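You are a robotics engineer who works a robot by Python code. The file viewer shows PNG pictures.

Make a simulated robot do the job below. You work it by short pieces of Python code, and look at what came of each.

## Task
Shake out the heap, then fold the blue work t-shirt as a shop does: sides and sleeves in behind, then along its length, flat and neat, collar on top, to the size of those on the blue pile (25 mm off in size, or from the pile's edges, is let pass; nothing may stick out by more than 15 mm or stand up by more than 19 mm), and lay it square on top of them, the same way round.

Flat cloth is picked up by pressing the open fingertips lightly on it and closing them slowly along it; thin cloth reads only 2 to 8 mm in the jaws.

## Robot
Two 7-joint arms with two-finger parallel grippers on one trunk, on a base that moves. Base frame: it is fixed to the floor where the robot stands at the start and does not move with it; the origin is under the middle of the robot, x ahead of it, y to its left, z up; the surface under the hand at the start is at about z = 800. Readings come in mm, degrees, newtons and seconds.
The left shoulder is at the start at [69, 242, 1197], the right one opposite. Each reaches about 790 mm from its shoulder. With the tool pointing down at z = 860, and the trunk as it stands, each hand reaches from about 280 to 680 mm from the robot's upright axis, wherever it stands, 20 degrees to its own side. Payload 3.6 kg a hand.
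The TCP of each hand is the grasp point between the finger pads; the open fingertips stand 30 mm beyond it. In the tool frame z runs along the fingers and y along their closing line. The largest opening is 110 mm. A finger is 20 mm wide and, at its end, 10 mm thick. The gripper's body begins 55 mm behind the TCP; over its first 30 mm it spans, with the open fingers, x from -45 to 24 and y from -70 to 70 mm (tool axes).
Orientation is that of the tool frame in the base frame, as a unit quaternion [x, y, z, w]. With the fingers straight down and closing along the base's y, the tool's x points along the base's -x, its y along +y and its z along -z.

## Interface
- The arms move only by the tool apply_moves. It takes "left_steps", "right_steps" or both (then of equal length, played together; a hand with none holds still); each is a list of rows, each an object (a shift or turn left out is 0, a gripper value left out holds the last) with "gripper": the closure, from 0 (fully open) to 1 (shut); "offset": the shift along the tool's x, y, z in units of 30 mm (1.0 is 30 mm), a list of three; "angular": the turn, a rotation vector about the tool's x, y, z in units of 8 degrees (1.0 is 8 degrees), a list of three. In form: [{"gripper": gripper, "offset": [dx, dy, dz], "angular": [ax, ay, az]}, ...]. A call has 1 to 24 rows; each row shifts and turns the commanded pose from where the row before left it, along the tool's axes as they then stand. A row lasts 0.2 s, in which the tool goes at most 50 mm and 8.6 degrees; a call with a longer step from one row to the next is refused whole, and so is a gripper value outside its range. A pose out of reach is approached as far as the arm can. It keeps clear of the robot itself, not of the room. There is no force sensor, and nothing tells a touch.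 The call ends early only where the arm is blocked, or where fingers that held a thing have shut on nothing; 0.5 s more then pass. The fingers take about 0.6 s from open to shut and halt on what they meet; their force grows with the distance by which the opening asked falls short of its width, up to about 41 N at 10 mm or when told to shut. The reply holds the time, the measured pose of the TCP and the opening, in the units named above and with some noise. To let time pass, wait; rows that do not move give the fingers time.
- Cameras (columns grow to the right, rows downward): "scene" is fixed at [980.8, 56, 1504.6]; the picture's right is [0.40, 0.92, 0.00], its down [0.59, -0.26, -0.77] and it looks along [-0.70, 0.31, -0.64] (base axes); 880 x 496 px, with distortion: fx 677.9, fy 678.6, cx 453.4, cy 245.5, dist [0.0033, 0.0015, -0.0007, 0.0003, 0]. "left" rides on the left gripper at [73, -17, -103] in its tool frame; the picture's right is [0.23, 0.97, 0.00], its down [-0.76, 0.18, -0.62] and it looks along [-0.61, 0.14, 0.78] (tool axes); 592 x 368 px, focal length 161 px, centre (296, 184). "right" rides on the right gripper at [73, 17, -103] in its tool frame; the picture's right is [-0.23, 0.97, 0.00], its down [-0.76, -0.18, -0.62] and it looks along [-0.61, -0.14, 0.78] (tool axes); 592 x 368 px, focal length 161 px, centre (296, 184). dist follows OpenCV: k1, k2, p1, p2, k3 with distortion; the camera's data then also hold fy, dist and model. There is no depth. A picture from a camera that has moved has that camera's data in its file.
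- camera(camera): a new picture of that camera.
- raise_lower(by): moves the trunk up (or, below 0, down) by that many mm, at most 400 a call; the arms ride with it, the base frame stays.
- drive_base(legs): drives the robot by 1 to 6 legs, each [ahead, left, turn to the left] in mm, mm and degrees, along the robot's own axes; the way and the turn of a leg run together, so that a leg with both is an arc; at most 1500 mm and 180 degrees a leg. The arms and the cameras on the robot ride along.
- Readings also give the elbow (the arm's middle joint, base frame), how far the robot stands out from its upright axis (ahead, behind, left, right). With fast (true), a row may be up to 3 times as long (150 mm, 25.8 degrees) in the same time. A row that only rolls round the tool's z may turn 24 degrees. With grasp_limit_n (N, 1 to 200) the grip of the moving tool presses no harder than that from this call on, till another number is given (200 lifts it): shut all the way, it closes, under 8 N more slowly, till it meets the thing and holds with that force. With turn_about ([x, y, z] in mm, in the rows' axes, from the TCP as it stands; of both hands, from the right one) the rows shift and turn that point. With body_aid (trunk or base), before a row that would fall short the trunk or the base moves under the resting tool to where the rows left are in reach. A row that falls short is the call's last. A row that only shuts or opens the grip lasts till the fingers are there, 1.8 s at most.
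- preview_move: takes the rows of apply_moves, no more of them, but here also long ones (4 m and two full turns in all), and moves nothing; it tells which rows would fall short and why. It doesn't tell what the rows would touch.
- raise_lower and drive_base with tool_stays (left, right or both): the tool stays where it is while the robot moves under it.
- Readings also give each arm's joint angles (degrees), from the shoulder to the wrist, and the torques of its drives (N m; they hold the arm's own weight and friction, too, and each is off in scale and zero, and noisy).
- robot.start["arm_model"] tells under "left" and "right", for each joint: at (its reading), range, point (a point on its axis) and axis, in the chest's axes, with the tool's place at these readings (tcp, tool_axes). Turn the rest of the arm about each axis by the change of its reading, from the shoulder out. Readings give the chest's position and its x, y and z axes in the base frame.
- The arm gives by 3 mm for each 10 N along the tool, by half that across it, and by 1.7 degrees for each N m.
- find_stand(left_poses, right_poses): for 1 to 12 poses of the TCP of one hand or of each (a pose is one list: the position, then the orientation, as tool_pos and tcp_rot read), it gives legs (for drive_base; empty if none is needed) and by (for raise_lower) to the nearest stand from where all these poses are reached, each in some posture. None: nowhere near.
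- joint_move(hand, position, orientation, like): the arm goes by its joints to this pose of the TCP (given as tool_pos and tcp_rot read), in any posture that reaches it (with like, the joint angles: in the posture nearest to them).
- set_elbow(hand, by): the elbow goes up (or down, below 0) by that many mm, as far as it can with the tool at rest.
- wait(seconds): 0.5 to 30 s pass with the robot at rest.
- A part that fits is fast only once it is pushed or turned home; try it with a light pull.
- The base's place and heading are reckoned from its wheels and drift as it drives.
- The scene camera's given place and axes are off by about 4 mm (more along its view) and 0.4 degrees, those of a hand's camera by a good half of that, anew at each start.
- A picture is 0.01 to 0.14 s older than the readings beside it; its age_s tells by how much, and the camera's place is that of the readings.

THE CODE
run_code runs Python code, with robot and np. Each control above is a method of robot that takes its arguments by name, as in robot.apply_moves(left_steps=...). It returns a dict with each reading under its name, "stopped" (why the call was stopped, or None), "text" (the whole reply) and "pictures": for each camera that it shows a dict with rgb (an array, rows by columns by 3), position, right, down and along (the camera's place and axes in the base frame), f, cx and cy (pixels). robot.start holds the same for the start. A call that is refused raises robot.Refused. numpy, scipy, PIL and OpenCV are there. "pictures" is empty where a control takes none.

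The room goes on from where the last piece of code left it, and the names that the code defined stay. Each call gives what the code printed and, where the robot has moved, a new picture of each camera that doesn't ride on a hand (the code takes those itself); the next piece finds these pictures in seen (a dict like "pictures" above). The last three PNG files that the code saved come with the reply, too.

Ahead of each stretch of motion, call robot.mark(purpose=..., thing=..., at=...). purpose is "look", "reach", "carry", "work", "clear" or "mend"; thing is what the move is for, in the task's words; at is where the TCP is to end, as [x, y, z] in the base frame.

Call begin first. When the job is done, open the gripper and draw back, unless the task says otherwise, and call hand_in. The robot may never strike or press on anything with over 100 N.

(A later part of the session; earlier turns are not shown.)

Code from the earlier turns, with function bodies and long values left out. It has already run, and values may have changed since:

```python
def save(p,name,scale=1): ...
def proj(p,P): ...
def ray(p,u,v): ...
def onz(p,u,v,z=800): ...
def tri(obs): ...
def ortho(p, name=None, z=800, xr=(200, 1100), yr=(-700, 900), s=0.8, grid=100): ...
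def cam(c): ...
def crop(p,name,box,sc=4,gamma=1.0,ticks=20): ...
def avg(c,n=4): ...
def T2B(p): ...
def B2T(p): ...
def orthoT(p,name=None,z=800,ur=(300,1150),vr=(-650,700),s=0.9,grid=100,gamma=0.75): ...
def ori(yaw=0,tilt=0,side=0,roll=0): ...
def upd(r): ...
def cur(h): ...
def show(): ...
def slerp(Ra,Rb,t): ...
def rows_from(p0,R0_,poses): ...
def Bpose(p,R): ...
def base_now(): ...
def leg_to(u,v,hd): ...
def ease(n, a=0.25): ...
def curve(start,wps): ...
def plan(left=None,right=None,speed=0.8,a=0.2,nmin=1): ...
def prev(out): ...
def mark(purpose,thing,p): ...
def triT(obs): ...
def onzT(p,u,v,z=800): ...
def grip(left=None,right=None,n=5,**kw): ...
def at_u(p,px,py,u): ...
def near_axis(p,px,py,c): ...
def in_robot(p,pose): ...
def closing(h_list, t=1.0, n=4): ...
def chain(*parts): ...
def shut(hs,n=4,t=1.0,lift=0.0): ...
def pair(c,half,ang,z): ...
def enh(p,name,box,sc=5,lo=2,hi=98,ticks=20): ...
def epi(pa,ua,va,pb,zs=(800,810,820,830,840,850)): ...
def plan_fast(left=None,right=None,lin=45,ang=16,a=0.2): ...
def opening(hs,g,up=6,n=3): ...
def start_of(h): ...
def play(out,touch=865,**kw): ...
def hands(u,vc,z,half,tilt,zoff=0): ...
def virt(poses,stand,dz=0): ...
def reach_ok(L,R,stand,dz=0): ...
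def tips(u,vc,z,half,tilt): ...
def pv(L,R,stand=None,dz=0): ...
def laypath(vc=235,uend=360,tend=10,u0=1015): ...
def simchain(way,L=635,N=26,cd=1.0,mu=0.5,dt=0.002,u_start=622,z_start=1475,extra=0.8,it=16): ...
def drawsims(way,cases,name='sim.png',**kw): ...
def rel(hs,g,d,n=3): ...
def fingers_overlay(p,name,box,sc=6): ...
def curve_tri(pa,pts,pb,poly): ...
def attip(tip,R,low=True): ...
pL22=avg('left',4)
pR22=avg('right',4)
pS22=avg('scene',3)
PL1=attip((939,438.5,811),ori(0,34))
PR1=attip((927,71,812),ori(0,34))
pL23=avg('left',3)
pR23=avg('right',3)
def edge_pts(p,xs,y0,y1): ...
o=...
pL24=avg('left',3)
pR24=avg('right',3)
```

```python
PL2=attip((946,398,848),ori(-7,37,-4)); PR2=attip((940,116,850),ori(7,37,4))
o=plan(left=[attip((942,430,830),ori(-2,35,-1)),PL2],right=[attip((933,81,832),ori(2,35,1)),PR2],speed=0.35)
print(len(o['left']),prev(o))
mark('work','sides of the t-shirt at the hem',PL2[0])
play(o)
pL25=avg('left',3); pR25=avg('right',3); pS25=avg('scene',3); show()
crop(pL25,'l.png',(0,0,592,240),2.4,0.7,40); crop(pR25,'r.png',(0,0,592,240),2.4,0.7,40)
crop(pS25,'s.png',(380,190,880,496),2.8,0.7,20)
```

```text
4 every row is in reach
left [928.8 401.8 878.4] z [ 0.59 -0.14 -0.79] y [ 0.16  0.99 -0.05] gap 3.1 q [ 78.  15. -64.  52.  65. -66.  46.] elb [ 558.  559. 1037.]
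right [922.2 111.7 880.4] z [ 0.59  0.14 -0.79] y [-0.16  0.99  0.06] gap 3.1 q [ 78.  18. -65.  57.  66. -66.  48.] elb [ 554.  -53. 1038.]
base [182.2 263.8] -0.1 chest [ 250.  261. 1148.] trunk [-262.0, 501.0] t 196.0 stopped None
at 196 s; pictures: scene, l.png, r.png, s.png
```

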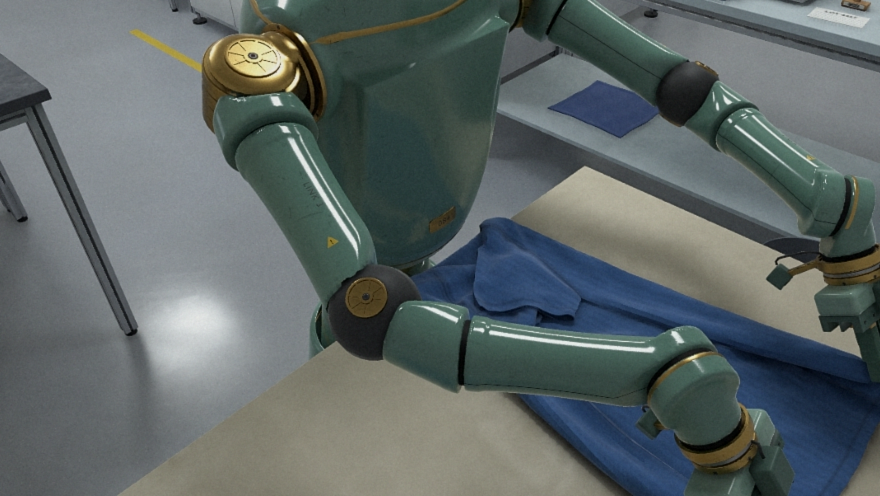

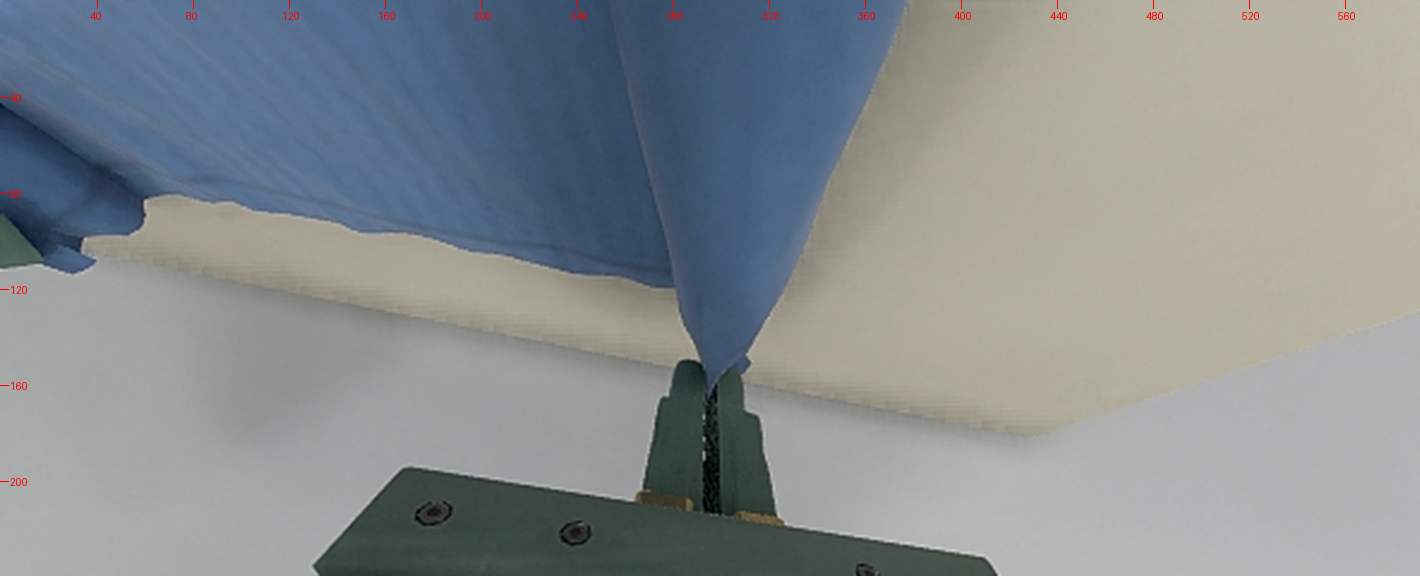

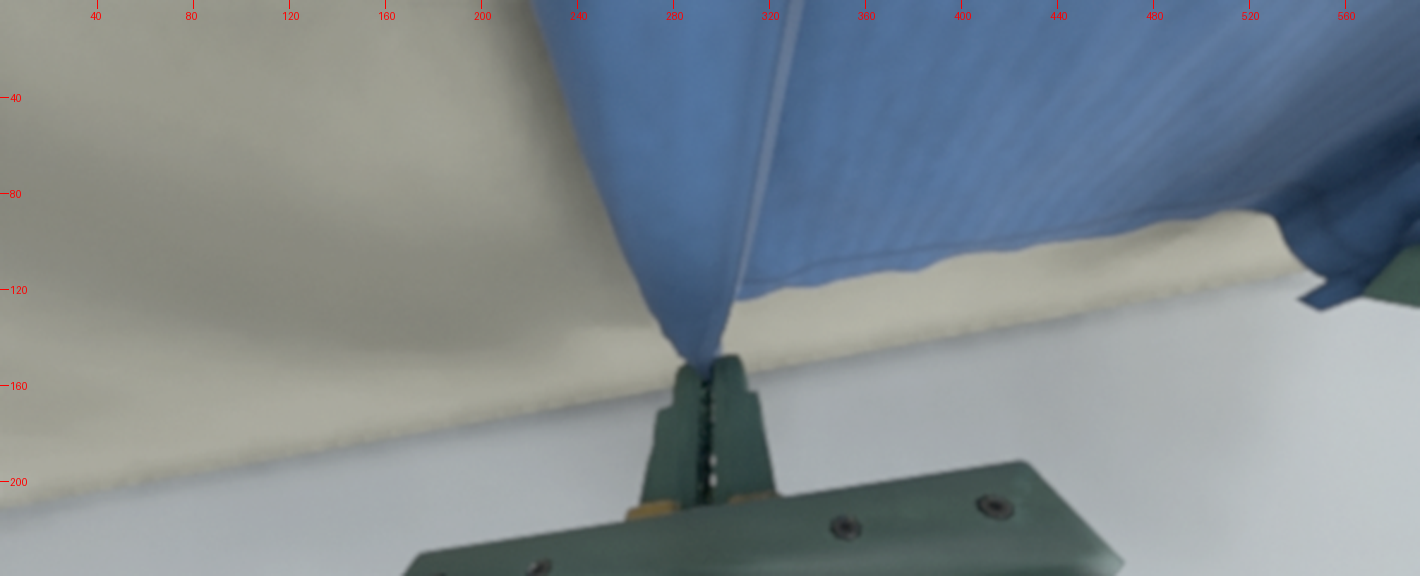

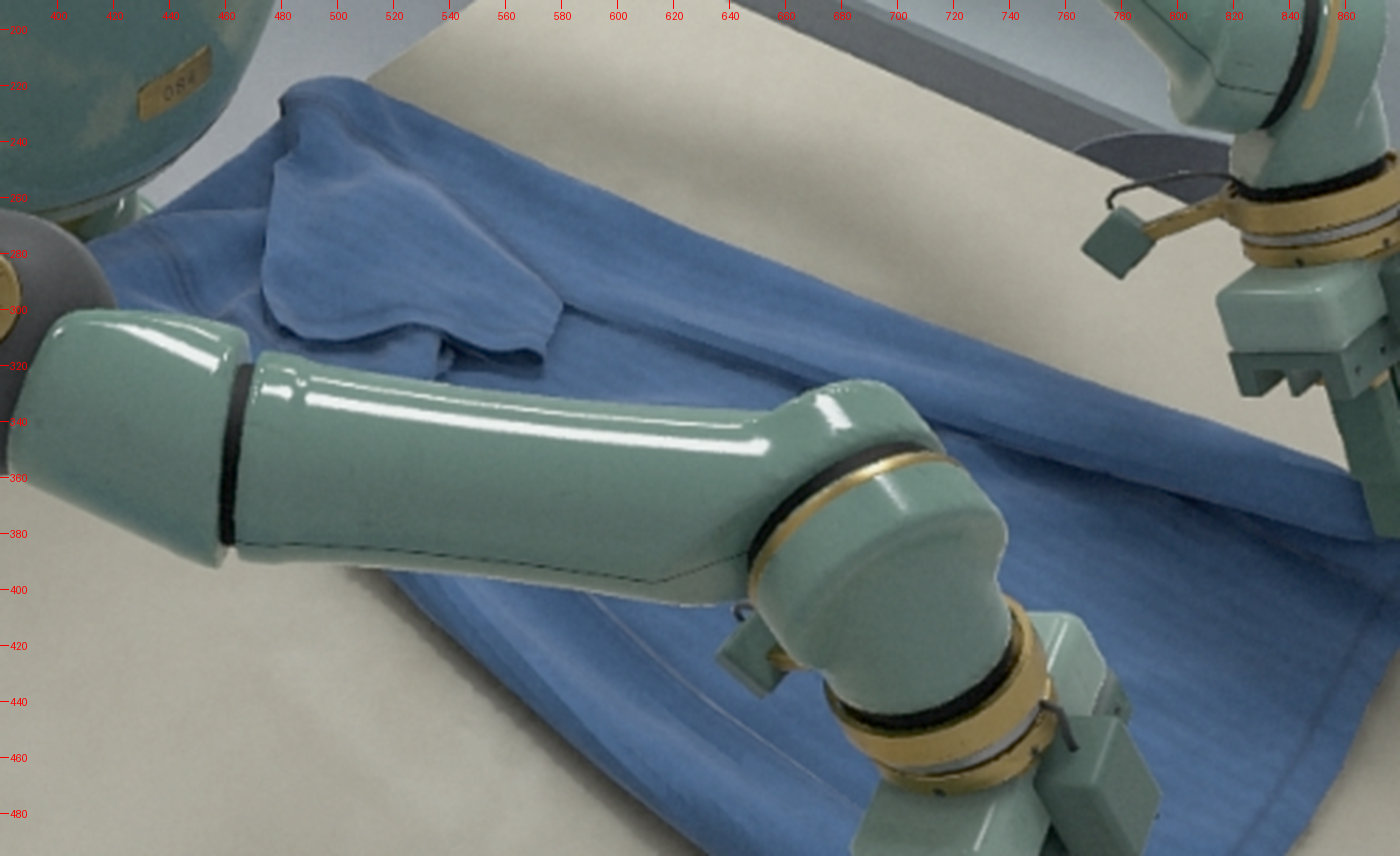

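```python
crop(pL25,'l.png',(0,30,120,130),9,0.6,10); crop(pR25,'r.png',(480,40,592,140),9,0.6,10)
print('L corner',onzT(pR25,541,124,850), triT([(pR25,541,124),(pL25,311,150)]))
for z in (805,812,820,830):
    print(z,'L outer',[onzT(pL25,x,y,z)[:2] for x,y in((325,122),(340,85),(360,35),(376,1))])
    print(z,'R outer',[onzT(pR25,x,y,z)[:2] for x,y in((266,122),(250,85),(233,35),(221,1))])
print('hem',[onzT(pL25,x,y,804)[:2] for x,y in((280,119.5),(200,105),(120,88),(70,81))],[onzT(pR25,x,y,807)[:2] for x,y in((306,124.5),(380,111),(450,98.5),(510,87.5))])
orthoT(pS25,'s.png',z=812,ur=(330,1000),vr=(-20,520),s=1.6,grid=50)
```

```text
L corner [995.1 446.4 850. ] (array([967.6, 409.6, 846.5]), array([12.7, 12.7]))
805 L outer [array([952.8, 419.6]), array([906.8, 422.2]), array([872.9, 424. ]), array([858.3, 425.8])]
805 R outer [array([950.6,  92.2]), array([903.5,  89.1]), array([869.3,  89.4]), array([854.6,  89.3])]
812 L outer [array([943.8, 418.8]), array([900.6, 421.2]), array([868.8, 422.9]), array([855.2, 424.6])]
812 R outer [array([941.5,  93. ]), array([897.3,  90.1]), array([865.2,  90.4]), array([851.4,  90.3])]
820 L outer [array([933.4, 417.9]), array([893.5, 420.1]), array([864.1, 421.7]), array([851.5, 423.3])]
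820 R outer [array([931.1,  94. ]), array([890.2,  91.3]), array([860.4,  91.6]), array([847.7,  91.5])]
830 L outer [array([920.4, 416.7]), array([884.6, 418.7]), array([858.3, 420.1]), array([846.9, 421.6])]
830 R outer [array([918.1,  95.3]), array([881.2,  92.9]), array([854.5,  93.1]), array([843.1,  93. ])]
hem [array([963.6, 370.2]), array([963.7, 276.7]), array([959.3, 185.2]), array([963. , 119.9])] [array([965. , 136.1]), array([965.2, 225.2]), array([965.9, 312.2]), array([965.9, 388.4])]
at 196 s; pictures: l.png, r.png, s.png
```

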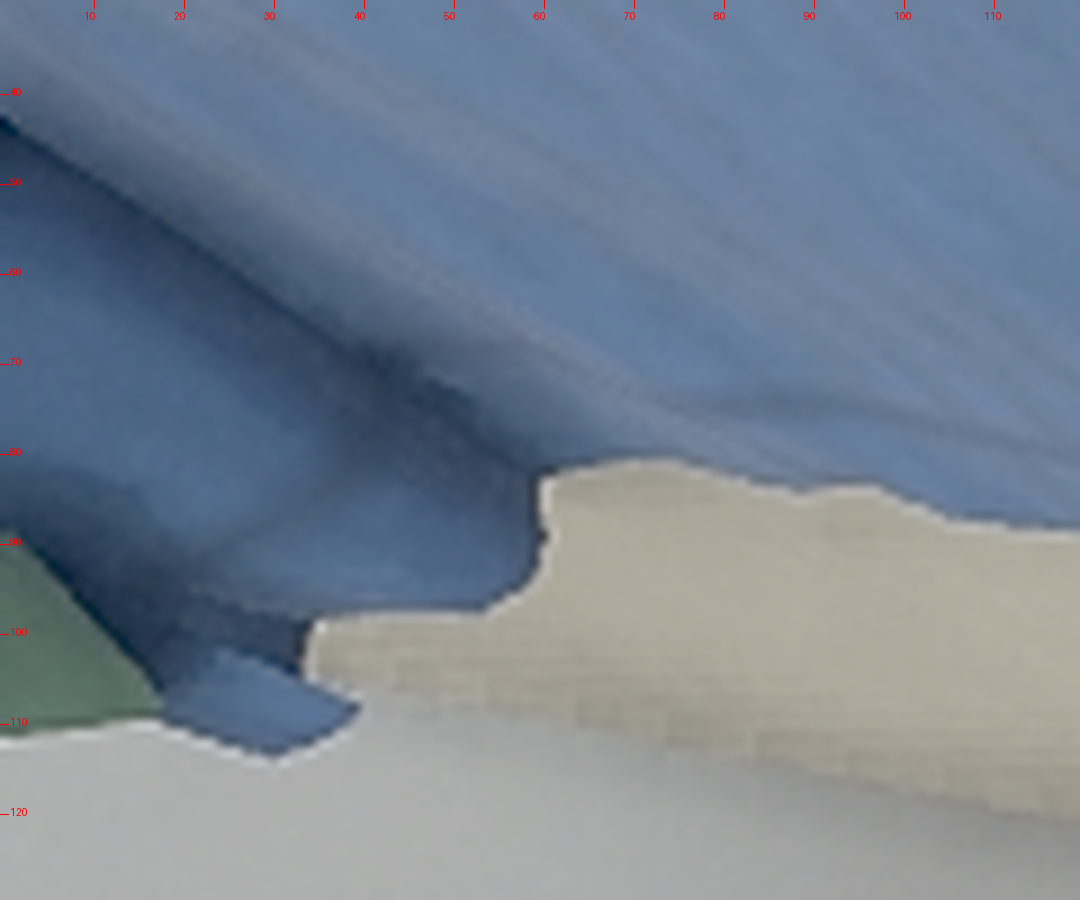

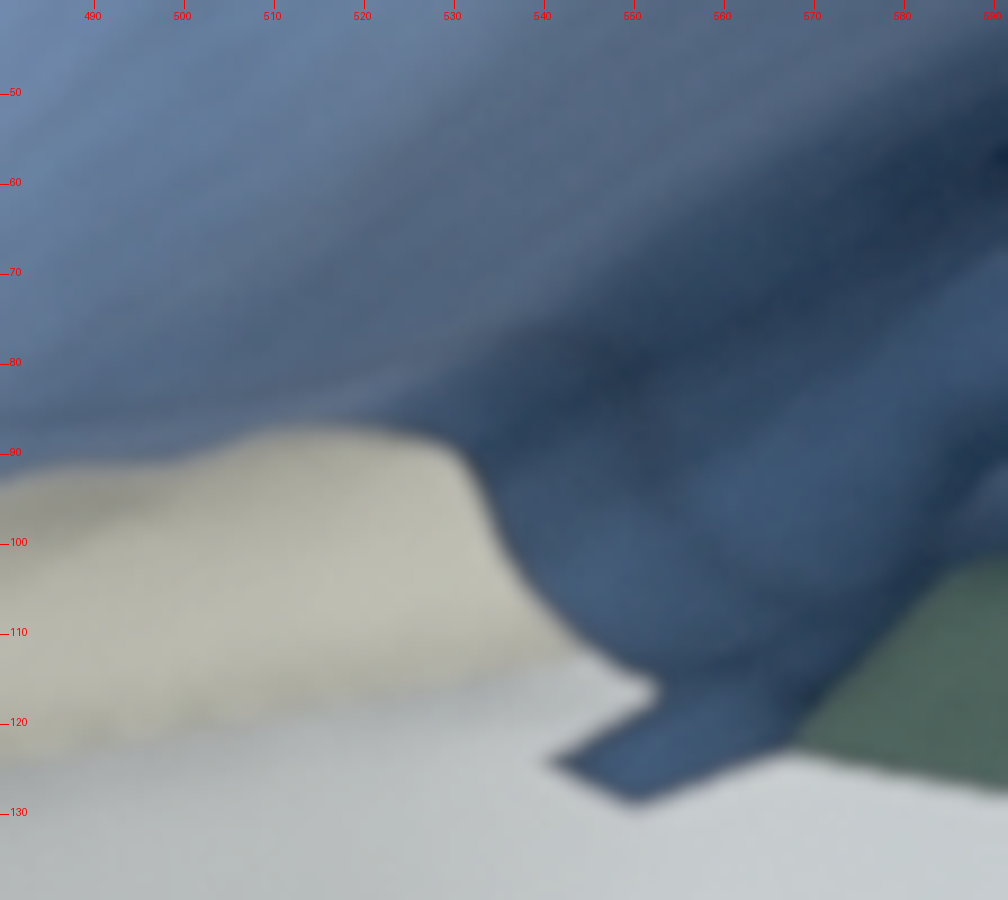

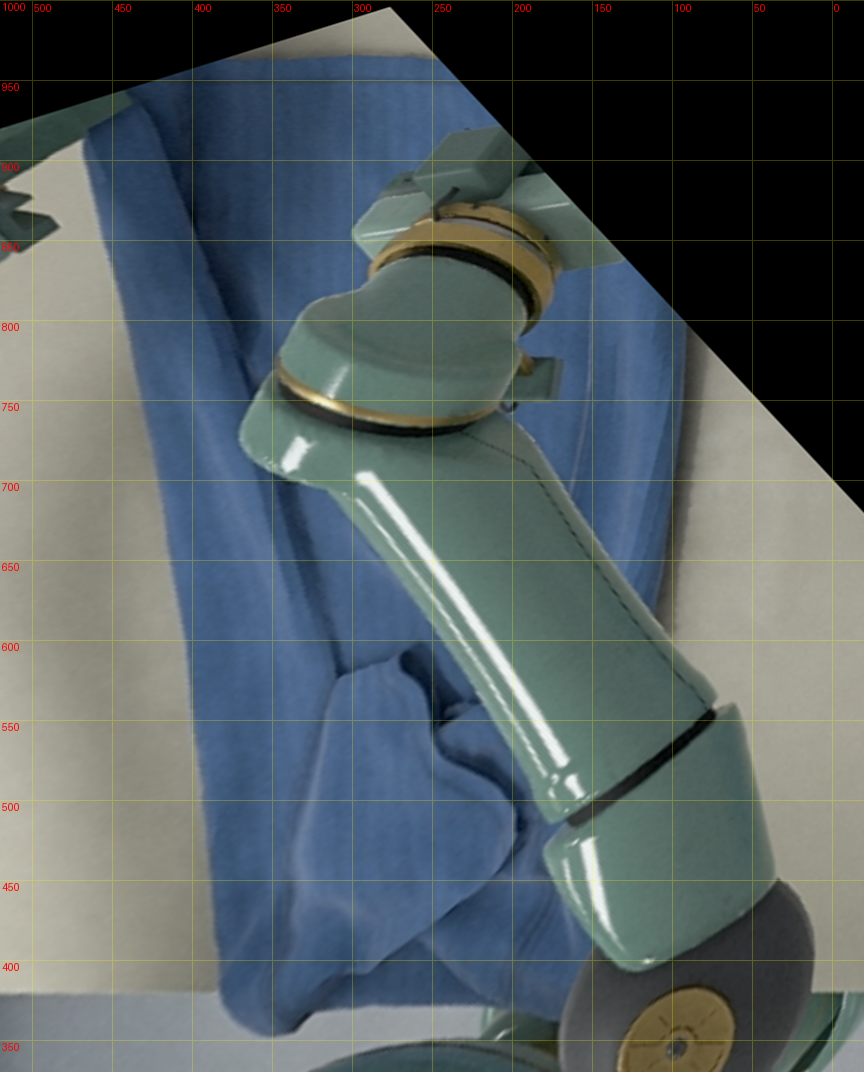

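```python
PL3=attip((946,321,814),ori(-14,40,-11)); PR3=attip((942,193,817),ori(14,40,11))
o=plan(left=[attip((947,358,842),ori(-10,38,-7)),PL3],right=[attip((942,156,845),ori(10,38,7)),PR3],speed=0.35)
print(len(o['left']),prev(o))
mark('work','sides of the t-shirt at the hem',PL3[0])
play(o)
pL26=avg('left',3); pR26=avg('right',3); pS26=avg('scene',3); show()
crop(pL26,'l.png',(0,0,592,240),2.4,0.7,40); crop(pR26,'r.png',(0,0,592,240),2.4,0.7,40)
orthoT(pS26,'s.png',z=810,ur=(330,1000),vr=(-20,520),s=1.6,grid=50)
```

```text
5 every row is in reach
left [928.6 331.7 844.3] z [ 0.56 -0.34 -0.75] y [ 0.36  0.92 -0.15] gap 2.8 q [ 76.   7. -62.  40.  72. -52.  23.] elb [ 559.  513. 1026.]
right [924.8 183.  847.2] z [ 0.57  0.33 -0.75] y [-0.35  0.92  0.14] gap 3.1 q [ 75.   9. -63.  44.  71. -53.  26.] elb [ 556.   -4. 1023.]
base [182.2 263.8] -0.1 chest [ 250.  261. 1148.] trunk [-262.0, 501.0] t 197.6 stopped None
at 198 s; pictures: scene, l.png, r.png, s.png
```

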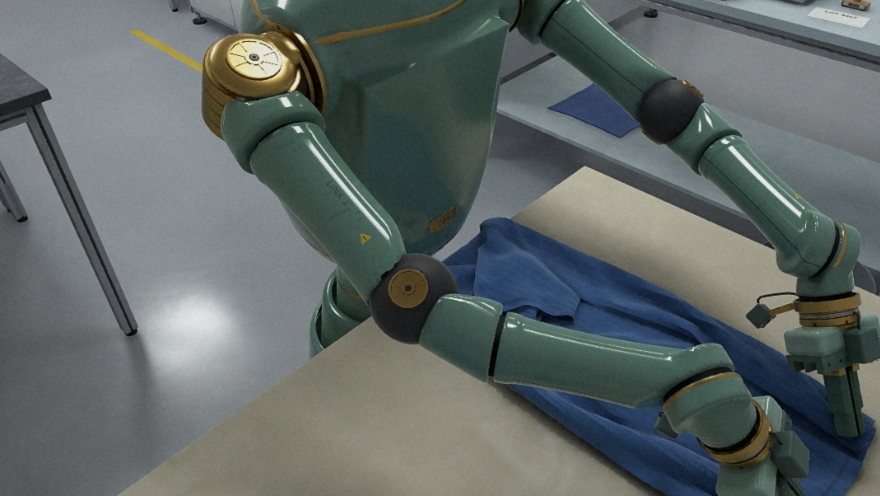

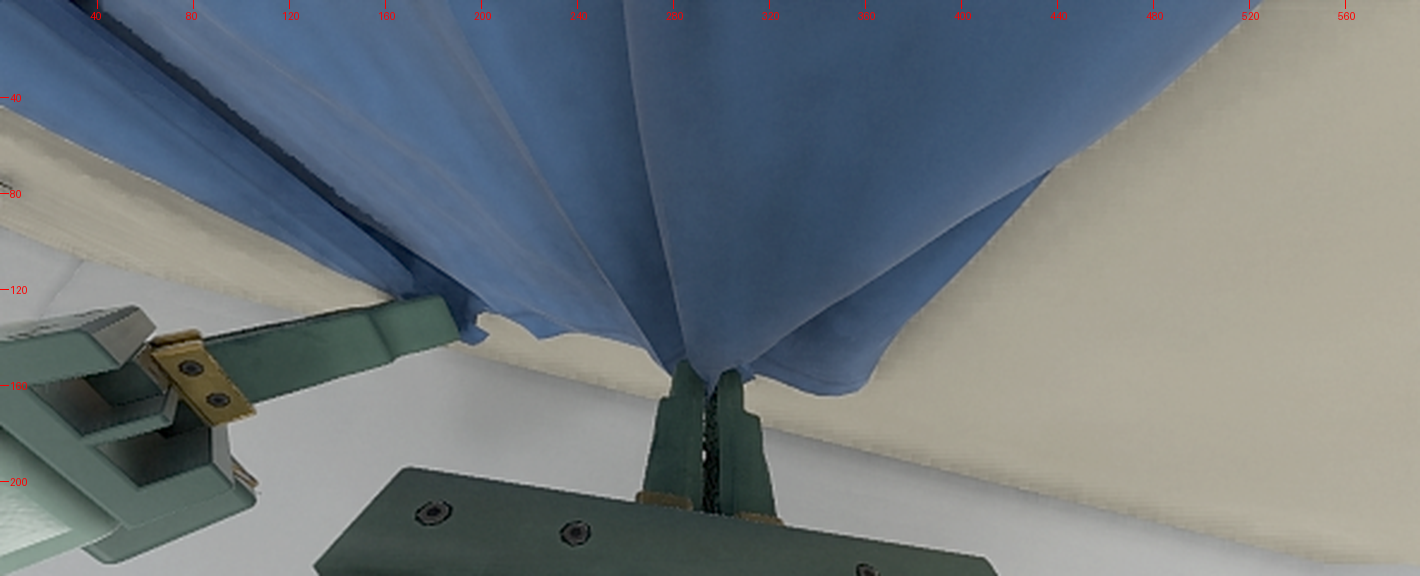

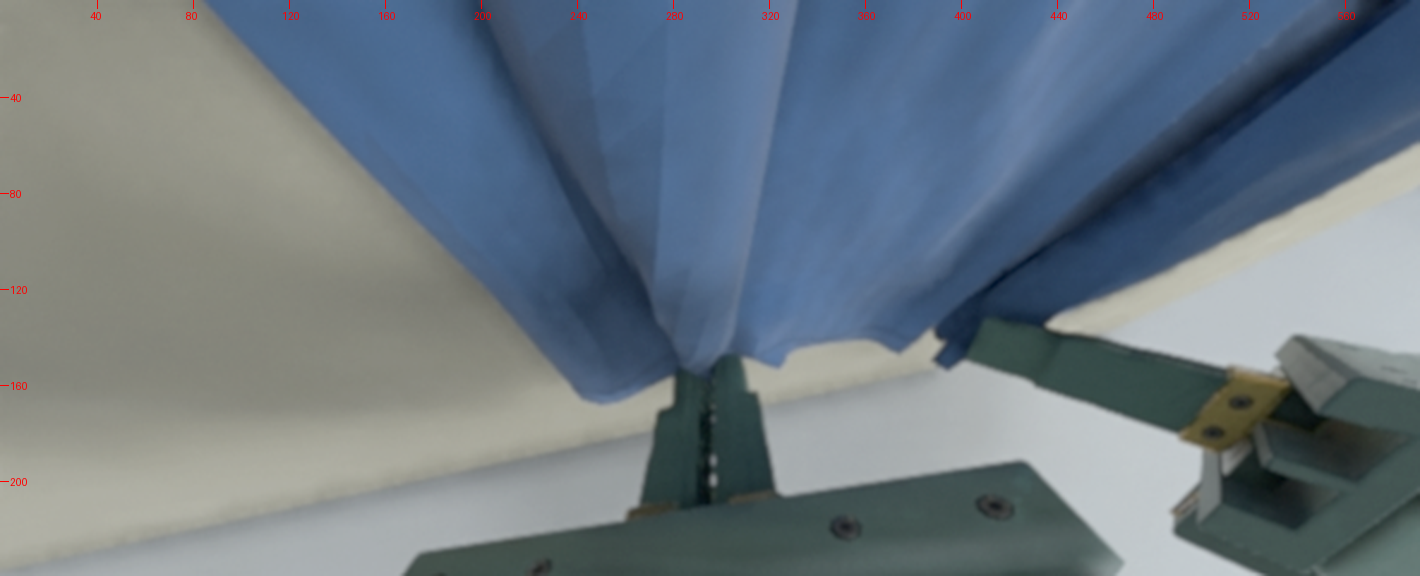

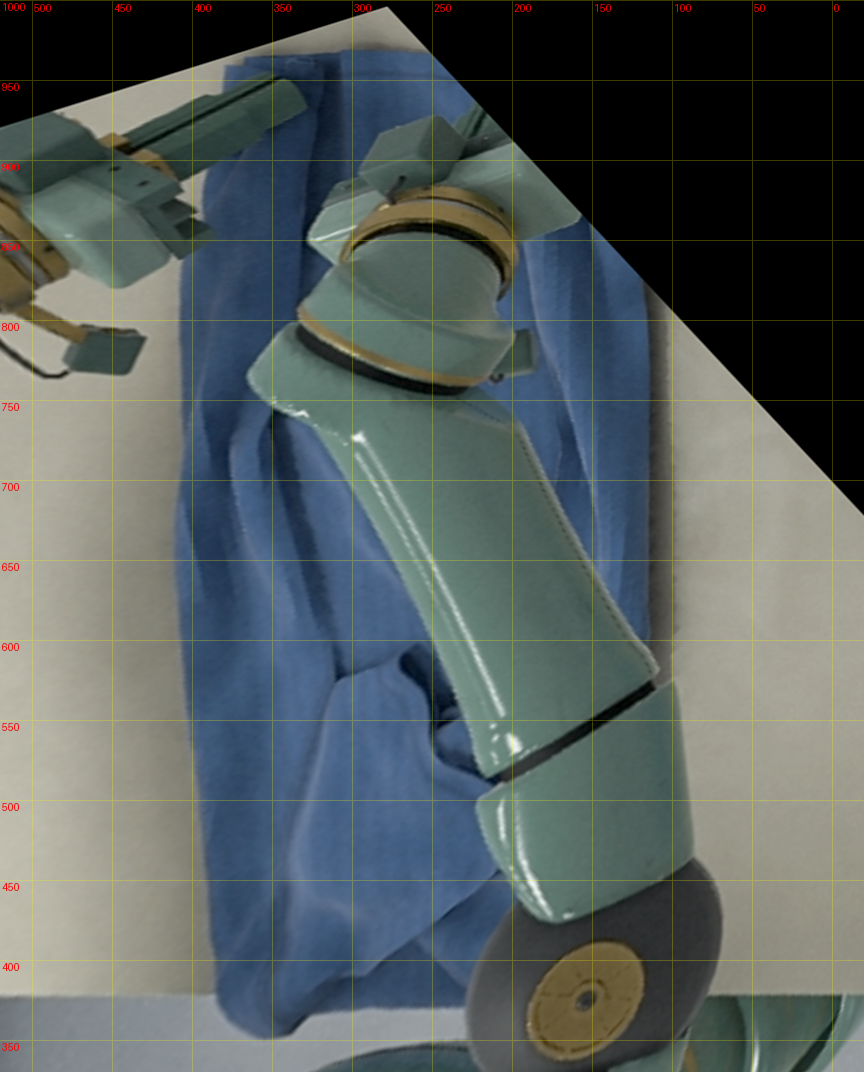

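```python
for z in (806,812,820):
    print(z,'L outer',[onzT(pL26,x,y,z)[:2] for x,y in((345,165),(362,158),(375,135),(438,70),(525,0))])
    print(z,'R outer',[onzT(pR26,x,y,z)[:2] for x,y in((252,167),(238,160),(205,120),(150,68),(85,1))])
print('scene L',[onzT(pS26,x,y,812)[:2] for x,y in((874,419),)])
crop(pL26,'l.png',(140,60,440,190),4.6,0.6,20); crop(pR26,'r.png',(180,60,480,190),4.6,0.6,20)
crop(pS26,'s.png',(560,260,880,496),4.3,0.6,20)
```

```text
806 L outer [array([974.2, 365.9]), array([951.3, 378.6]), array([914.3, 380. ]), array([866.7, 390.6]), array([846.9, 399.1])]
806 R outer [array([989.2, 151.3]), array([964.1, 139.4]), array([900.3, 129.8]), array([866.1, 120.6]), array([846.1, 116.5])]
812 L outer [array([960.4, 365.8]), array([939.5, 377.5]), array([905.6, 378.7]), array([861.9, 388.5]), array([843.8, 396.3])]
812 R outer [array([974.7, 151.2]), array([951.5, 140.2]), array([892.8, 131.4]), array([861.4, 122.9]), array([843. , 119.2])]
820 L outer [array([942.1, 365.7]), array([923.6, 376. ]), array([893.9, 377.1]), array([855.6, 385.6]), array([839.7, 392.5])]
820 R outer [array([955.2, 151. ]), array([934.8, 141.4]), array([882.9, 133.6]), array([855.1, 126. ]), array([838.8, 122.7])]
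scene L [array([957.9, 378.5])]
at 198 s; pictures: l.png, r.png, s.png
```

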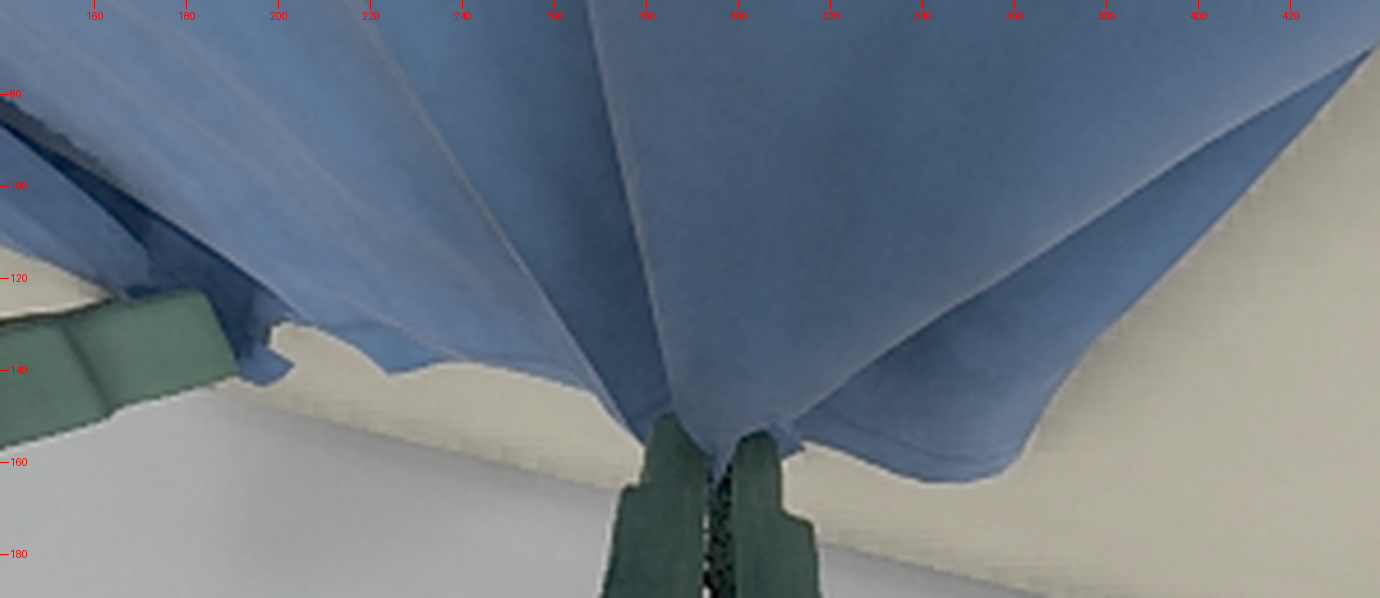

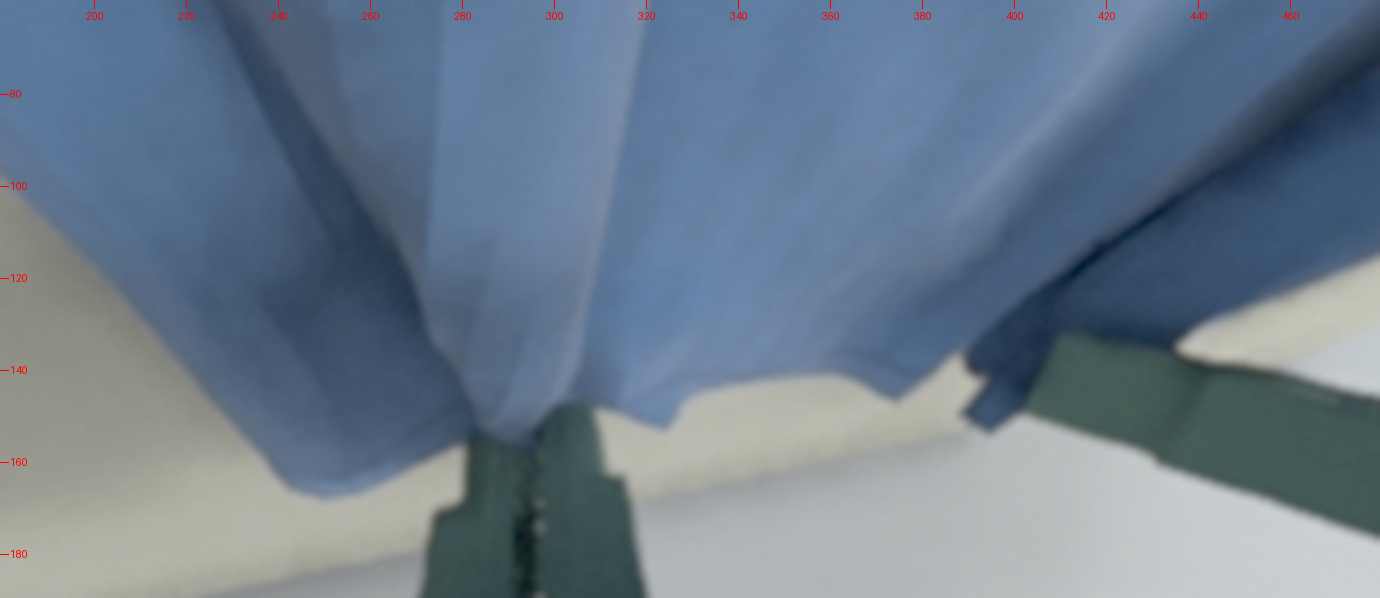

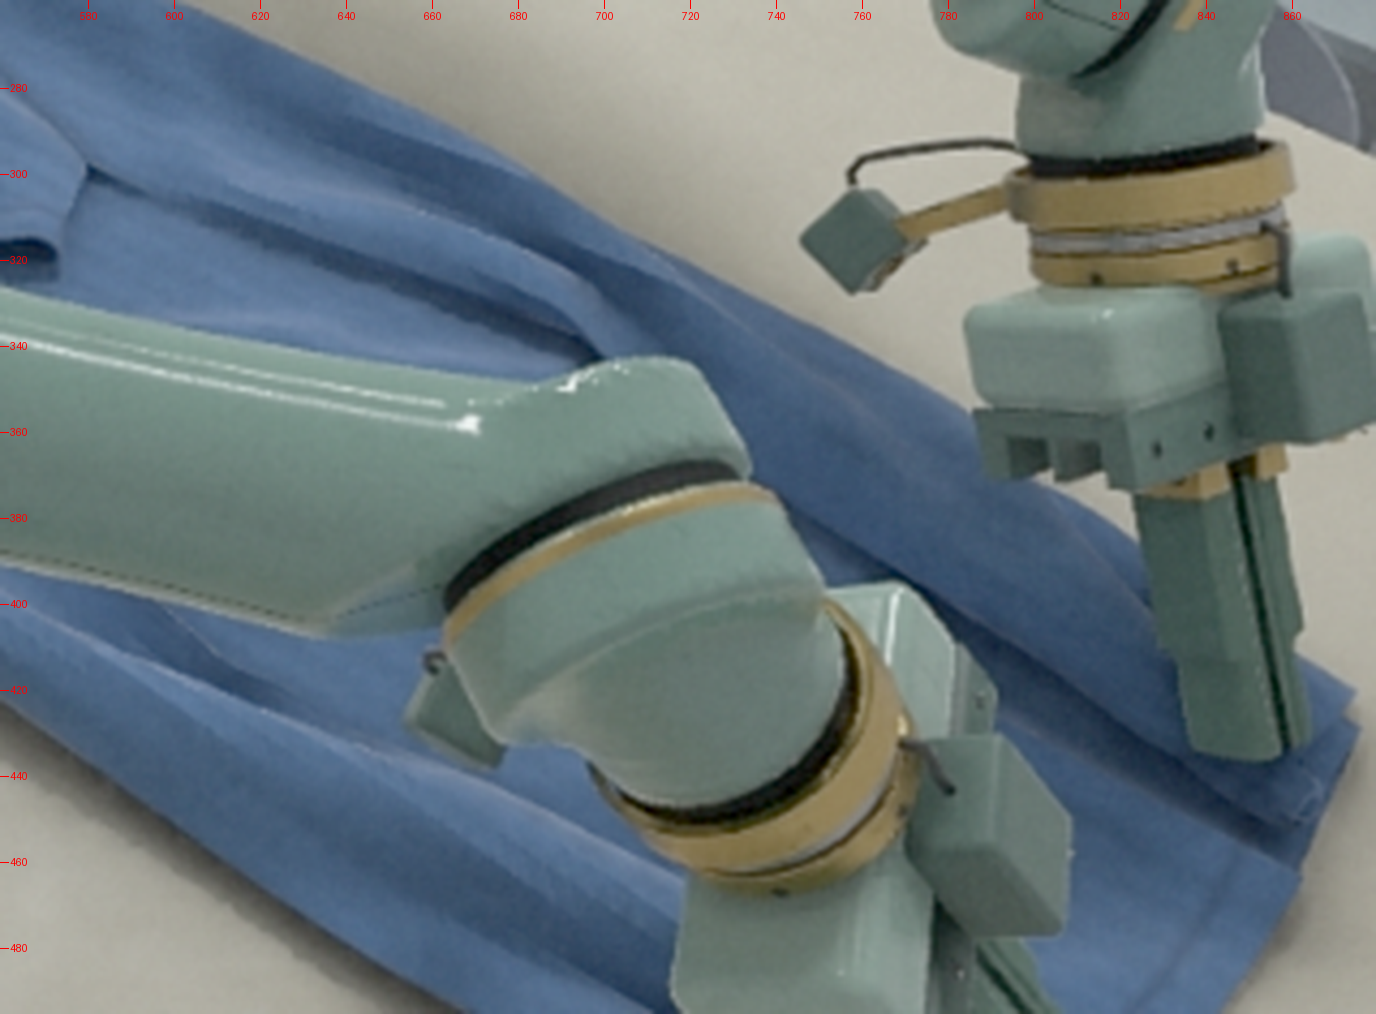

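```python
PL4=attip((952,412,872),ori(-7,40,-3)); PR4=attip((948,102,875),ori(7,40,3))
o=plan(left=[attip((950,362,856),ori(-10,40,-7)),PL4],right=[attip((946,152,859),ori(10,40,7)),PR4],speed=0.45)
print(len(o['left']),prev(o))
mark('mend','sides of the t-shirt at the hem',PL4[0])
play(o)
pL27=avg('left',3); pR27=avg('right',3); pS27=avg('scene',3); show()
crop(pL27,'l.png',(0,0,592,240),2.4,0.7,40); crop(pR27,'r.png',(0,0,592,240),2.4,0.7,40)
crop(pS27,'s.png',(380,190,880,496),2.8,0.7,20)
```

```text
5 every row is in reach
left [933.3 416.5 901.4] z [ 0.63 -0.14 -0.77] y [ 0.16  0.99 -0.04] gap 3.1 q [ 79.  18. -63.  56.  65. -66.  46.] elb [ 556.  575. 1043.]
right [929.2  98.2 905.2] z [ 0.63  0.14 -0.77] y [-0.16  0.99  0.04] gap 3.1 q [ 80.  20. -66.  59.  66. -66.  48.] elb [ 555.  -65. 1048.]
base [182.2 263.8] -0.1 chest [ 250.  261. 1148.] trunk [-262.0, 501.0] t 199.7 stopped None
at 200 s; pictures: scene, l.png, r.png, s.png
```

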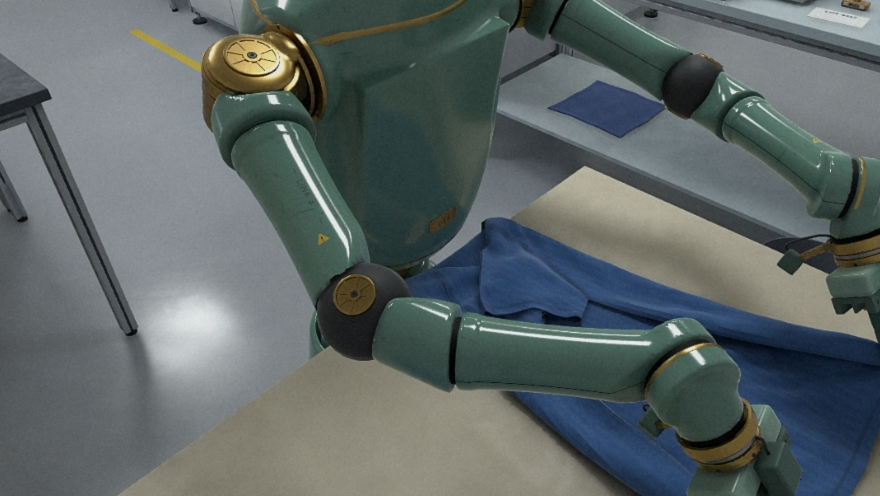

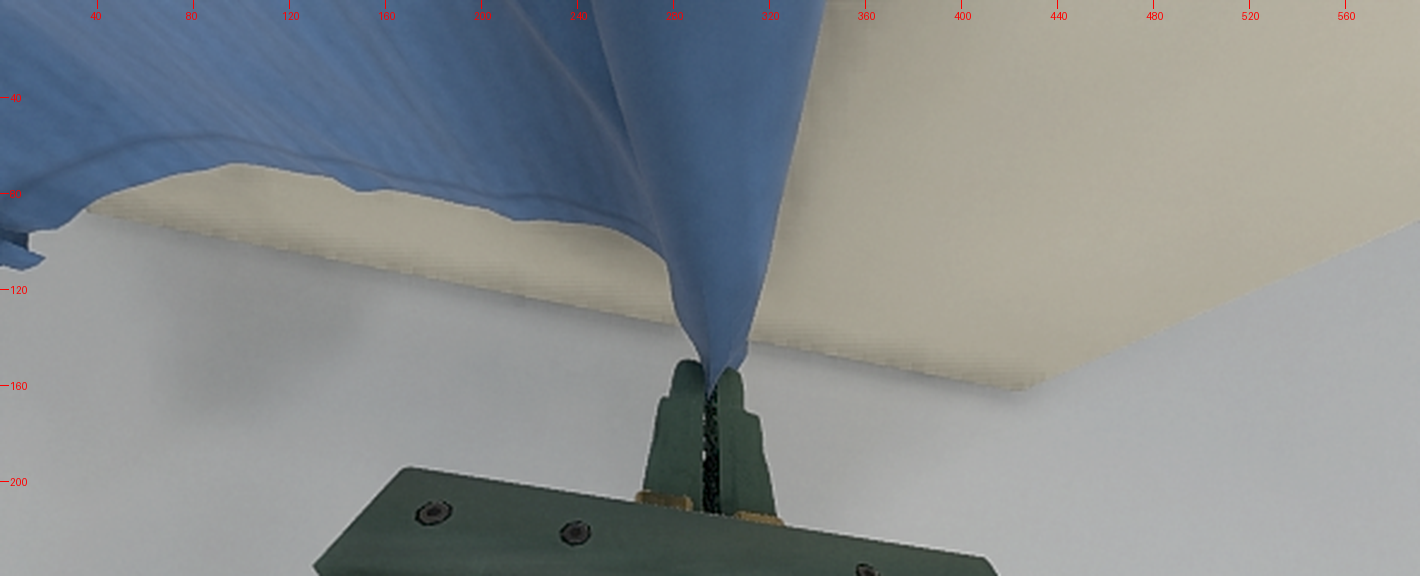

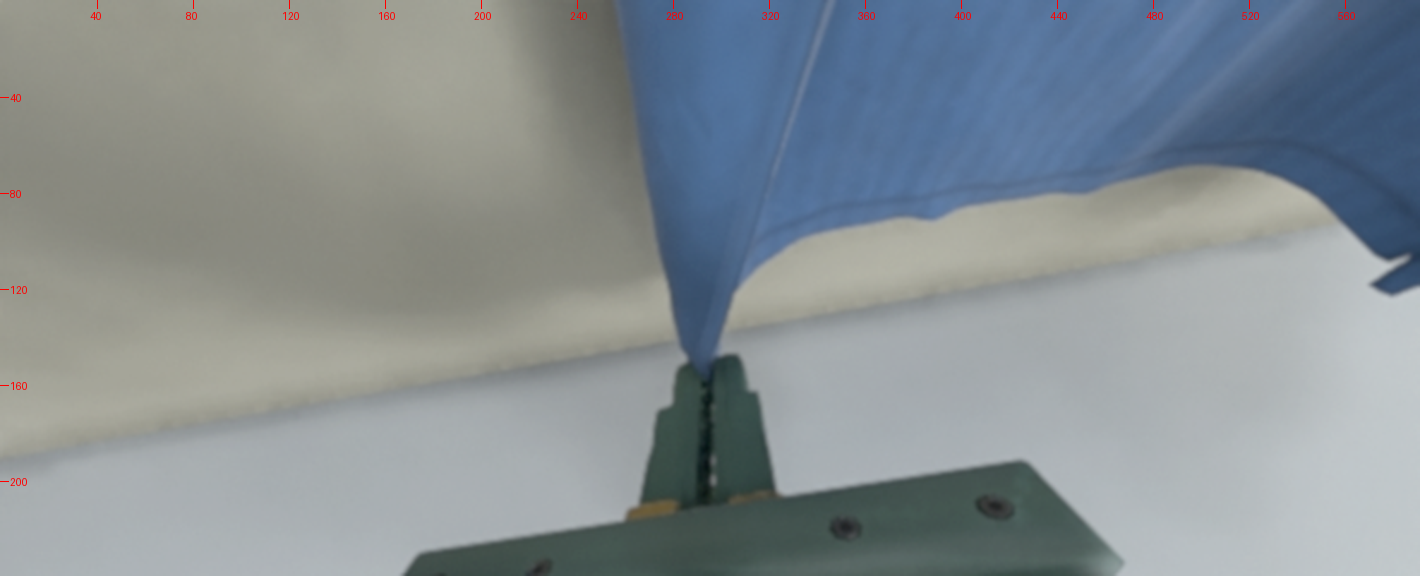

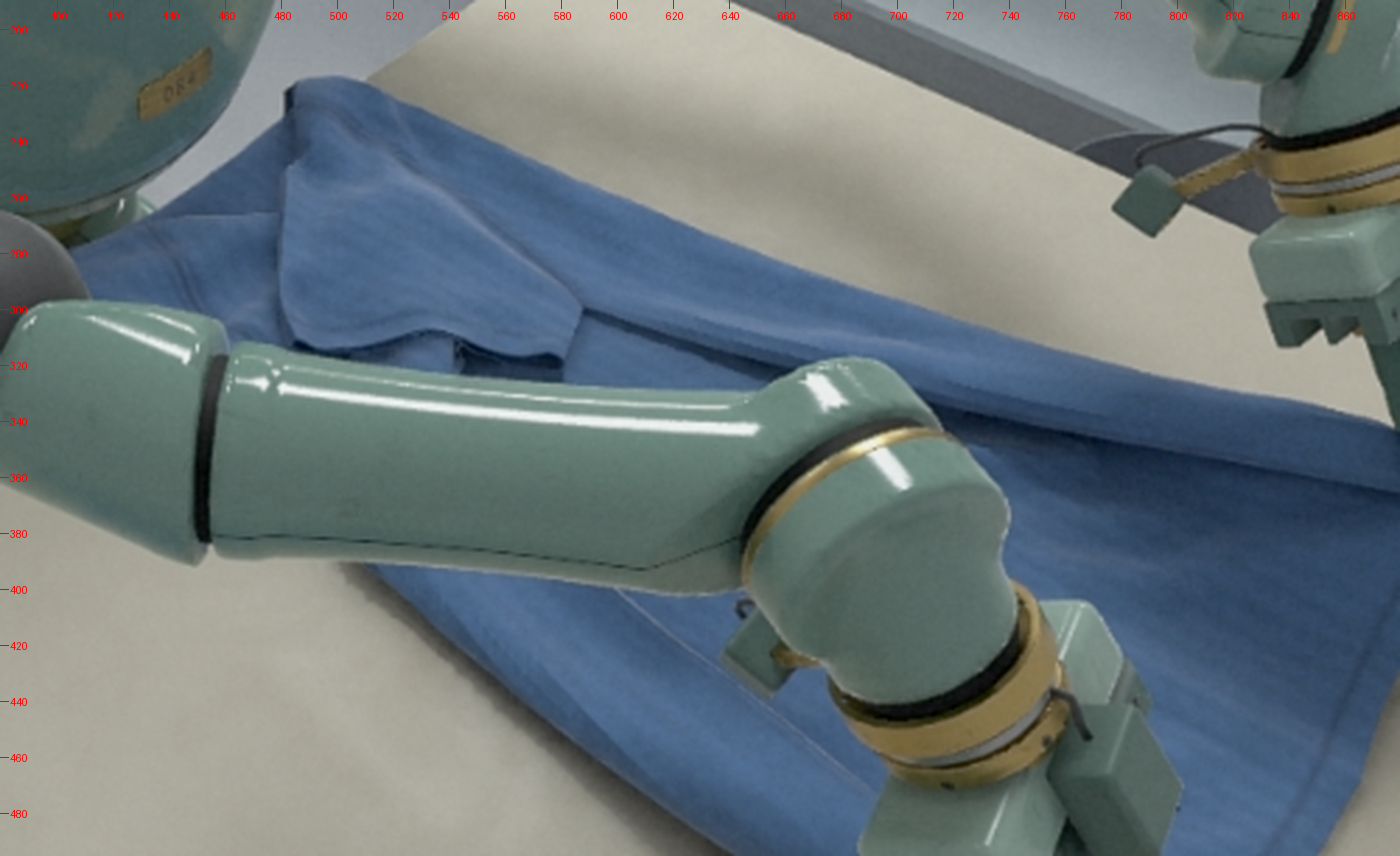

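```python
print('armpit',onzT(pS27,587.5,300,815),onzT(pS26,580.5,298.5,815),onzT(pS22,580.5,298.5,815))
print('hem',[onzT(pL27,x,y,804)[:2] for x,y in((200,86),(130,72))],[onzT(pR27,x,y,807)[:2] for x,y in((370,90),(430,81))])
PL5=attip((961,358,860),ori(-10,42,-7)); PR5=attip((956,156,863),ori(10,42,7))
PL6=attip((967,322,815),ori(-14,44,-10)); PR6=attip((961,192,818),ori(14,44,10))
o=plan(left=[attip((956,386,871),ori(-8,41,-5)),PL5],right=[attip((952,128,874),ori(8,41,5)),PR5],speed=0.4)
o2=chain(lambda:o,lambda:plan(left=[PL6],right=[PR6],speed=0.4))
print(len(o['left']),prev(o2))
```

```text
armpit [587.5 309.3 815. ] [578.3 305.  815. ] [578.3 305.  815. ]
hem [array([970.9, 283.1]), array([968.2, 199.4])] [array([970.2, 204.6]), array([972.9, 280.5])]
3 every row is in reach
at 200 s; pictures: scene
```

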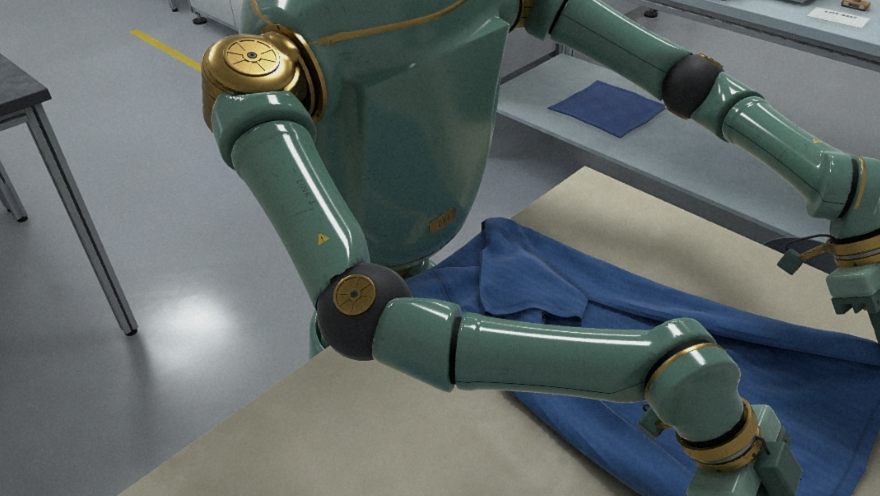

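```python
PL6=attip((969,322,815),ori(-14,44,-10)); PR6=attip((965,192,818),ori(14,44,10))
o=plan(left=[attip((958,386,872),ori(-8,41,-5)),attip((964,355,861),ori(-10,42,-7)),attip((968,332,841),ori(-12,43,-9)),PL6],
       right=[attip((954,128,875),ori(8,41,5)),attip((960,159,864),ori(10,42,7)),attip((964,182,844),ori(12,43,9)),PR6],speed=0.4)
print(len(o['left']),prev(o))
mark('work','sides of the t-shirt at the hem',PL6[0])
play(o)
pL28=avg('left',3); pR28=avg('right',3); pS28=avg('scene',3); show()
crop(pL28,'l.png',(0,0,592,240),2.4,0.7,40); crop(pR28,'r.png',(0,0,592,240),2.4,0.7,40)
orthoT(pS28,'s.png',z=810,ur=(330,1000),vr=(-20,520),s=1.6,grid=50)
```

```text
6 every row is in reach
left [950.6 331.5 844.7] z [ 0.63 -0.33 -0.7 ] y [ 0.35  0.93 -0.12] gap 2.8 q [ 78.   1. -61.  28.  71. -43.  14.] elb [ 562.  484. 1036.]
right [946.5 181.9 846.8] z [ 0.63  0.33 -0.71] y [-0.35  0.93  0.12] gap 3.1 q [ 77.   5. -63.  35.  70. -45.  19.] elb [ 560.   17. 1030.]
base [182.2 263.8] -0.1 chest [ 250.  261. 1149.] trunk [-262.0, 501.0] t 201.8 stopped None
at 202 s; pictures: scene, l.png, r.png, s.png
```

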